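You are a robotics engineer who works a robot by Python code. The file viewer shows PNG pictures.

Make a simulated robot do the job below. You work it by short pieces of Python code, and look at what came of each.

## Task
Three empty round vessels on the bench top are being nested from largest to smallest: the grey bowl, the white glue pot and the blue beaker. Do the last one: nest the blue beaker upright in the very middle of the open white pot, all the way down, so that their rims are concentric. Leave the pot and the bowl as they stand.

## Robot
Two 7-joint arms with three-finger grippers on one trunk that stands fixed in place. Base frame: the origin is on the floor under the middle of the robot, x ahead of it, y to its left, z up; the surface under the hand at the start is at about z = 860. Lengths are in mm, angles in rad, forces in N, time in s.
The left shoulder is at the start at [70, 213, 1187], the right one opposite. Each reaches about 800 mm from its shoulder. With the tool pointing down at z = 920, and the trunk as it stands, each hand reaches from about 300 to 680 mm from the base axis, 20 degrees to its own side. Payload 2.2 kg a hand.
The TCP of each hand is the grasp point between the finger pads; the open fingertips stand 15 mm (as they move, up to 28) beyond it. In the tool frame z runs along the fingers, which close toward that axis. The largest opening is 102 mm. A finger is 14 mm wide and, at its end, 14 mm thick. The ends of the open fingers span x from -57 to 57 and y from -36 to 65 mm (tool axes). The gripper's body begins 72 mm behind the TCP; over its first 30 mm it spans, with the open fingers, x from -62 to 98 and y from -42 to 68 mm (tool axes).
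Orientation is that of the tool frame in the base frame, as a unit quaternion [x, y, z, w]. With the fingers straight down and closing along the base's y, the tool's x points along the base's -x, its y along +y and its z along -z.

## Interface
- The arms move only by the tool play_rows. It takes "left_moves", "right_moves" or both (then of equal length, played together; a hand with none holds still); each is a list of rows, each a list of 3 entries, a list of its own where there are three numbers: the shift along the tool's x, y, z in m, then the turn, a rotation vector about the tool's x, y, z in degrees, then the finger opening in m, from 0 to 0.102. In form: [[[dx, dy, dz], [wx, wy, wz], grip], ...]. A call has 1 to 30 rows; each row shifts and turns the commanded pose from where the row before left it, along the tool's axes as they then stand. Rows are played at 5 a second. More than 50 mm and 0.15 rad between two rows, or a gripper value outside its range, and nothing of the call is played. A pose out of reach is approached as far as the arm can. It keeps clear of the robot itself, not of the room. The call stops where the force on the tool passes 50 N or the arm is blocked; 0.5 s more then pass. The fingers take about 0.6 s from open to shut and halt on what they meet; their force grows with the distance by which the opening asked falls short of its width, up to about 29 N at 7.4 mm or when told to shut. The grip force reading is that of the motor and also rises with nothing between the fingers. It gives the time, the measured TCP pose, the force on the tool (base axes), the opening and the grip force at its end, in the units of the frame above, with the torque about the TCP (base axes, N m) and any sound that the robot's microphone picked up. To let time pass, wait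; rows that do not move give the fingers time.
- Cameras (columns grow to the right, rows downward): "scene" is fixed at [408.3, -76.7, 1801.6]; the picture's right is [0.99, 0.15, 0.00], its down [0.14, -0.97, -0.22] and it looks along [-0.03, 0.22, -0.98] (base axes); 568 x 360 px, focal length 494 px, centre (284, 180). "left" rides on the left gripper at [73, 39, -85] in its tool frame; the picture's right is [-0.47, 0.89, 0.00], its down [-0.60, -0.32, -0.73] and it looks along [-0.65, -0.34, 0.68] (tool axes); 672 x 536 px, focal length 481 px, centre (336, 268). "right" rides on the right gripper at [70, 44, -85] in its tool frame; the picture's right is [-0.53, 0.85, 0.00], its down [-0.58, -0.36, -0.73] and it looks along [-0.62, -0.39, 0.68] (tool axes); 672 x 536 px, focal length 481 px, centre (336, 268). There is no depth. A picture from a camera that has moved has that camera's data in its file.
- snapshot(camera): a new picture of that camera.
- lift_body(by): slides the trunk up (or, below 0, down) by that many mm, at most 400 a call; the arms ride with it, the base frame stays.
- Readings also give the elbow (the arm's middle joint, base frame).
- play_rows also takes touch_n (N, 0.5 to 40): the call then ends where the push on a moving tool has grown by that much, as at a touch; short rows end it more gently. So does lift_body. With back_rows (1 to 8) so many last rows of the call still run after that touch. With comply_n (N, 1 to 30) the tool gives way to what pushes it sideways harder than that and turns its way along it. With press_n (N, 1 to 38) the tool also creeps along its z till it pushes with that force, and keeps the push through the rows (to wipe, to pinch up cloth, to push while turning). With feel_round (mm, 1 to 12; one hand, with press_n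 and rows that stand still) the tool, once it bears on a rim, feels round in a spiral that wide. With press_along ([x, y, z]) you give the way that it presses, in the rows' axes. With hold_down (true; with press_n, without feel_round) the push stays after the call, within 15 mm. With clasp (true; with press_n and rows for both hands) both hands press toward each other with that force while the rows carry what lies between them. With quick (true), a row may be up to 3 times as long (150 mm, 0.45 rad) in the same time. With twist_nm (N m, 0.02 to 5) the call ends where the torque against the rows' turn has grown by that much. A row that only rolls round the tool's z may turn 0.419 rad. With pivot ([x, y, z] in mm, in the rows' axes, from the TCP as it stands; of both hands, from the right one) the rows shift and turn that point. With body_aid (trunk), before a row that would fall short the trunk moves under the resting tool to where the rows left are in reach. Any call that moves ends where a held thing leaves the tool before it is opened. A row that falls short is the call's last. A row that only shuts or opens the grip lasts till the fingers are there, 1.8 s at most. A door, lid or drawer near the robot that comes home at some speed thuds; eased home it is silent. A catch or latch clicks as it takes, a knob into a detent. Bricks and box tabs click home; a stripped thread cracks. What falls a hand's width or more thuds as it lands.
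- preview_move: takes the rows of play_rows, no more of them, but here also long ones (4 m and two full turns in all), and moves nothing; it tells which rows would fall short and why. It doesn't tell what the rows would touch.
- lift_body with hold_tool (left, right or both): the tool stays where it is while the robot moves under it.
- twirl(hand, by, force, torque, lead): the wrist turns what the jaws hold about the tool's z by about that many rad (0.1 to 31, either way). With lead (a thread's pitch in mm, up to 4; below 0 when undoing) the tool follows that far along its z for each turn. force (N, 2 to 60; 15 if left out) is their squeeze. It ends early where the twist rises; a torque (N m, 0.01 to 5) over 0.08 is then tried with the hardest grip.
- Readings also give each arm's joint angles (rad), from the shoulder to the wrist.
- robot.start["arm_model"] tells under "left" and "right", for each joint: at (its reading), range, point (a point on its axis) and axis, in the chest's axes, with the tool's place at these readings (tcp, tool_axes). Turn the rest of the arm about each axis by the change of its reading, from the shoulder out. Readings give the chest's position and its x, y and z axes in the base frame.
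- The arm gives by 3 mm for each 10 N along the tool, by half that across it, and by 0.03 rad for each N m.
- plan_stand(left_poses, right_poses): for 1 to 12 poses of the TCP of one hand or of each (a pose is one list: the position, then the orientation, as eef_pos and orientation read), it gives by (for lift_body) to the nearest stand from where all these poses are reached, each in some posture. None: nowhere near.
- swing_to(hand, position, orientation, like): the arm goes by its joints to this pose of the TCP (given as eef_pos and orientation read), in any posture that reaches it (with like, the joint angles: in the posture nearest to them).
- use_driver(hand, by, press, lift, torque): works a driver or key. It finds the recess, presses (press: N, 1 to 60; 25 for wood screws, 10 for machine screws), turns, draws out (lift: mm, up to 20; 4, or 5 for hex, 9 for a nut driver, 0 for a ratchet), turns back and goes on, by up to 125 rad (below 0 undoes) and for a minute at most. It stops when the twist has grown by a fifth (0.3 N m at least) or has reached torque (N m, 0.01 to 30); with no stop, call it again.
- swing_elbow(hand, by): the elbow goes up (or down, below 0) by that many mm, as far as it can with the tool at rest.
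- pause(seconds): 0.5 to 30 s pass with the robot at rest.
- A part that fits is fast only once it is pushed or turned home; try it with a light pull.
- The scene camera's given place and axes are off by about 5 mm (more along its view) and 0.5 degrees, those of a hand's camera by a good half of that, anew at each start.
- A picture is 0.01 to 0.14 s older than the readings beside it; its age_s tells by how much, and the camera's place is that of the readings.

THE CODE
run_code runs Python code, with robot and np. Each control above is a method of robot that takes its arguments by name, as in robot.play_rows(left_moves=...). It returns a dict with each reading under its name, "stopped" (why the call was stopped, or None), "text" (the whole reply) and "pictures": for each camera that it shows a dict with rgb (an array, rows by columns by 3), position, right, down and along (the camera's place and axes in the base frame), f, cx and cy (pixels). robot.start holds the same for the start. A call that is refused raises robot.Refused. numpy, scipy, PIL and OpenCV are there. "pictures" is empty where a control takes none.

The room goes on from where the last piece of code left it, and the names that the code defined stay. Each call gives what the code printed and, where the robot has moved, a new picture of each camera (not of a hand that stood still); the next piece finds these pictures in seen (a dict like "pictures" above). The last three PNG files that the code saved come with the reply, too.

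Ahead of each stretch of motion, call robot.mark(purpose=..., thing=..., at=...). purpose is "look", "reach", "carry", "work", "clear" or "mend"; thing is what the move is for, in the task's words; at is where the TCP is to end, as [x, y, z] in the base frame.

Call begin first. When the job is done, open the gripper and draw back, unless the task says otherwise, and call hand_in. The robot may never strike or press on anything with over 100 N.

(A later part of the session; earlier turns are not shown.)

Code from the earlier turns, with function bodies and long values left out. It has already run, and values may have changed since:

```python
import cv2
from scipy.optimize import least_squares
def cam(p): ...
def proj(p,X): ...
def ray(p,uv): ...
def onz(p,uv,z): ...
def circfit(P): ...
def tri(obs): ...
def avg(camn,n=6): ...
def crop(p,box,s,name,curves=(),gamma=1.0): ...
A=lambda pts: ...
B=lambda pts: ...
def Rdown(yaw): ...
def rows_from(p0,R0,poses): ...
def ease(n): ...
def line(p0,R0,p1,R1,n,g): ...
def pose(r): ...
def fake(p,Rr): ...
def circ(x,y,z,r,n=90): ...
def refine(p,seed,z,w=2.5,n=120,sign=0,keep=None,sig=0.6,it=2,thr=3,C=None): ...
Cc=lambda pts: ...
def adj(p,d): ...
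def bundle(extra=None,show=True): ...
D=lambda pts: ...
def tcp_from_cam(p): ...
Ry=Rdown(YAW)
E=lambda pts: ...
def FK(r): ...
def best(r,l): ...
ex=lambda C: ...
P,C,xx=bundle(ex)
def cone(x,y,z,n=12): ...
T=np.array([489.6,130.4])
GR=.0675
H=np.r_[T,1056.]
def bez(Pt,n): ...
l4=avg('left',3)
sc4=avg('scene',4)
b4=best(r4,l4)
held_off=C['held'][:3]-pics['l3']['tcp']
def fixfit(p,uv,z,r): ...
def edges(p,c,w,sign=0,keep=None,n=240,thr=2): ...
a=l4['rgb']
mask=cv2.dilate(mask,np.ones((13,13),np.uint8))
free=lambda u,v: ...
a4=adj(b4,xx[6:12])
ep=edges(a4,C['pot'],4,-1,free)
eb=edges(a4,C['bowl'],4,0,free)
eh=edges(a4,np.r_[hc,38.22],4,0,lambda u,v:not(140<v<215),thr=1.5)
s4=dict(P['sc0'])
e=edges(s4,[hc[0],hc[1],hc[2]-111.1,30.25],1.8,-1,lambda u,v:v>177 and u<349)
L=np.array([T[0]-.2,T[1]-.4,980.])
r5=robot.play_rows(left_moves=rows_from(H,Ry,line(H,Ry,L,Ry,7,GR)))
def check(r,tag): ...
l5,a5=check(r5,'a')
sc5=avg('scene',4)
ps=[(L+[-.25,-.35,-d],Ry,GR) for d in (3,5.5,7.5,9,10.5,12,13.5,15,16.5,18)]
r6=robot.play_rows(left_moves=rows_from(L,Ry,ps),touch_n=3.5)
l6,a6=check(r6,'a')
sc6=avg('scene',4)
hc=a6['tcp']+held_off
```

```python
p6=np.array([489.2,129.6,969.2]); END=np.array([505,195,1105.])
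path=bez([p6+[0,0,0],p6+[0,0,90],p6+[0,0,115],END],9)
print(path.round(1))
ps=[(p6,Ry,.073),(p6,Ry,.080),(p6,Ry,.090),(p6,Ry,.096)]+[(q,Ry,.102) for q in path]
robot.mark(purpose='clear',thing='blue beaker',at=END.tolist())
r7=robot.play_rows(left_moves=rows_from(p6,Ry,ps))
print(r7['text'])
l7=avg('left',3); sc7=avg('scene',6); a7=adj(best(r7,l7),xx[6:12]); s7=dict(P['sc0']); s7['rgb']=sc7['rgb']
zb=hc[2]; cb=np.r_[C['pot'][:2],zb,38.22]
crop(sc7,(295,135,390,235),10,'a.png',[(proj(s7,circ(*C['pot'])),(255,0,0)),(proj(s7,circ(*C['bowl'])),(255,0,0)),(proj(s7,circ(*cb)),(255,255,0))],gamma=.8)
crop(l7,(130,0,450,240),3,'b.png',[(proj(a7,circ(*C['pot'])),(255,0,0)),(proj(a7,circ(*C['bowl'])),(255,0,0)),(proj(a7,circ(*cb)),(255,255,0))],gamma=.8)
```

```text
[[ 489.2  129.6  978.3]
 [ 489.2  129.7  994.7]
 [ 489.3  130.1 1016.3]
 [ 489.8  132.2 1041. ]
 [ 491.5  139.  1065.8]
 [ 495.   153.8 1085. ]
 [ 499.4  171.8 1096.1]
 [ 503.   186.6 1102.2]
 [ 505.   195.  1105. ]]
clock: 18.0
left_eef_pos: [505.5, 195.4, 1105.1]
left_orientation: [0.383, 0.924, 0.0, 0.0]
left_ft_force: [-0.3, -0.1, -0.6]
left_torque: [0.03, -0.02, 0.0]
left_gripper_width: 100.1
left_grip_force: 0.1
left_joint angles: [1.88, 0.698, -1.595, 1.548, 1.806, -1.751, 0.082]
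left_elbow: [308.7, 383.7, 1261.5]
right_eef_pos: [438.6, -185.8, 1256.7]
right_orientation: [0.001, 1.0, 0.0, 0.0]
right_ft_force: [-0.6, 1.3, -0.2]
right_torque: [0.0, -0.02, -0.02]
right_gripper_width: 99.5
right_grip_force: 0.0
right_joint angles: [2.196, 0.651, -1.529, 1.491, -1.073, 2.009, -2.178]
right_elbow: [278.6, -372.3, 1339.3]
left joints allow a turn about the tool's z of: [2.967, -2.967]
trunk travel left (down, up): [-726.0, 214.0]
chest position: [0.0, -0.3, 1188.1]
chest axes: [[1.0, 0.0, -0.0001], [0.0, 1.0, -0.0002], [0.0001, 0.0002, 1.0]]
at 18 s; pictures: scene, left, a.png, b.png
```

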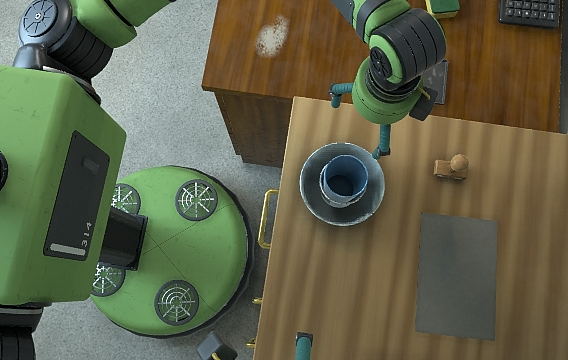

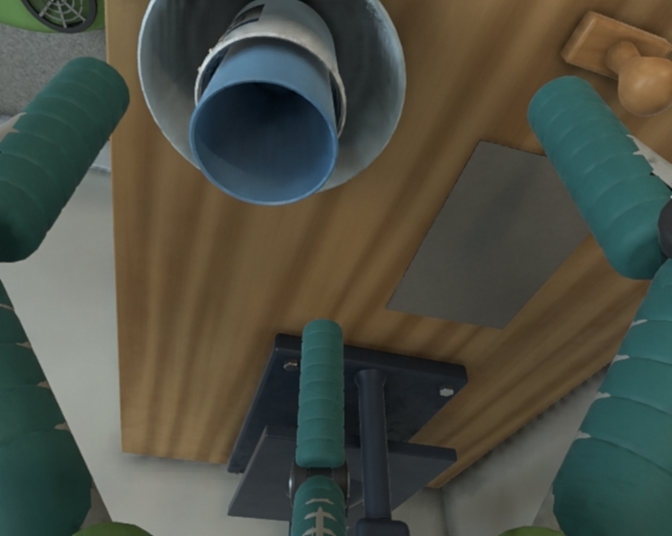

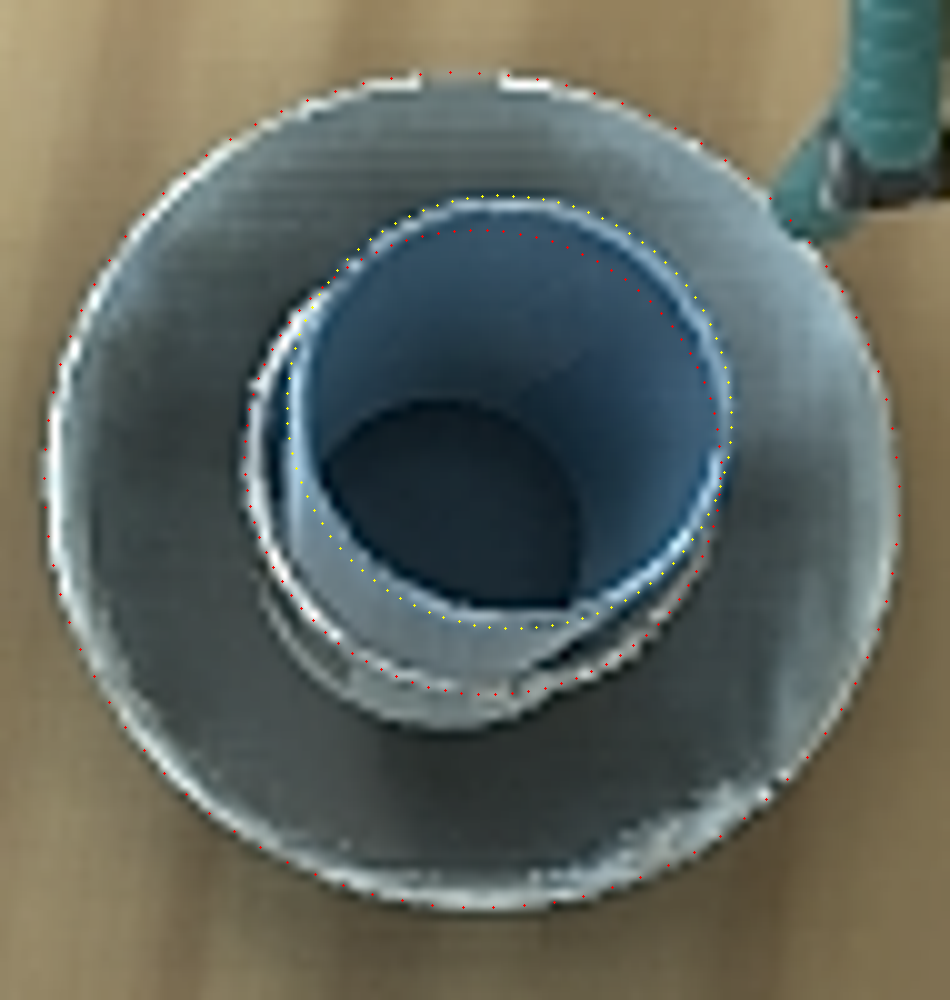

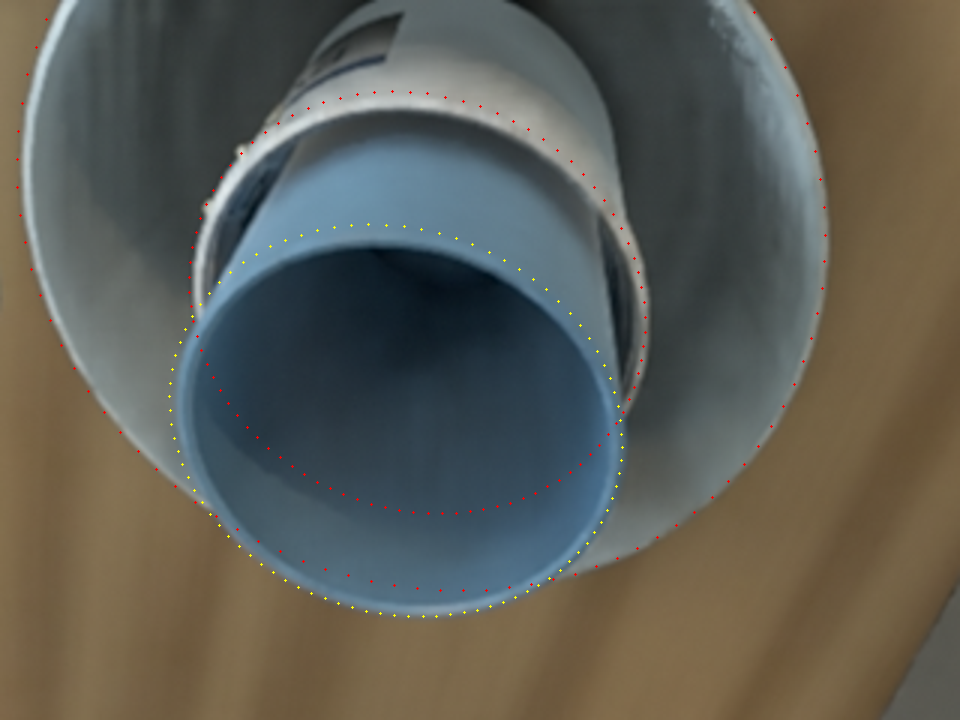

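```python
for nm,p,w in (('scene',s7,1.3),('hand',a7,2.5)):
    hull=cv2.convexHull(proj(p,circ(cb[0],cb[1],cb[2],41.5)).astype(np.float32))
    out=lambda u,v:cv2.pointPolygonTest(hull,(float(u),float(v)),False)<0
    kp=(lambda u,v:out(u,v) and v>73) if nm=='hand' else out
    print(nm,'beaker',fixfit(p,edges(p,cb,w,-1),*cb[2:]),'pot',fixfit(p,edges(p,C['pot'],w,-1,kp),*C['pot'][2:]),'bowl',fixfit(p,edges(p,C['bowl'],w,-1 if nm=='scene' else 0,out),*C['bowl'][2:]))
print('before',C['pot'][:2],C['bowl'][:2])
```

```text
177 [489.06 129.36  38.31   0.25]
105 [489.2  129.14  43.3    0.26]
223 [489.05 129.52  78.45   0.25]
scene beaker (array([489.11, 129.42]), np.float64(0.24)) pot (array([489.  , 128.45]), np.float64(0.34)) bowl (array([489.03, 129.52]), np.float64(0.26))
158 [489.15 129.36  37.72   0.19]
37 [489.75 130.11  42.73   0.14]
108 [489.85 129.44  78.27   0.1 ]
hand beaker (array([489.03, 129.75]), np.float64(0.33)) pot (array([489.76, 129.93]), np.float64(0.14)) bowl (array([489.83, 129.45]), np.float64(0.1))
before [488.8662659  129.58580941] [488.94708364 129.61384292]
at 18 s; pictures: none, as the robot has not moved
```

Request:
hand_in()

```text
Handed in.
```

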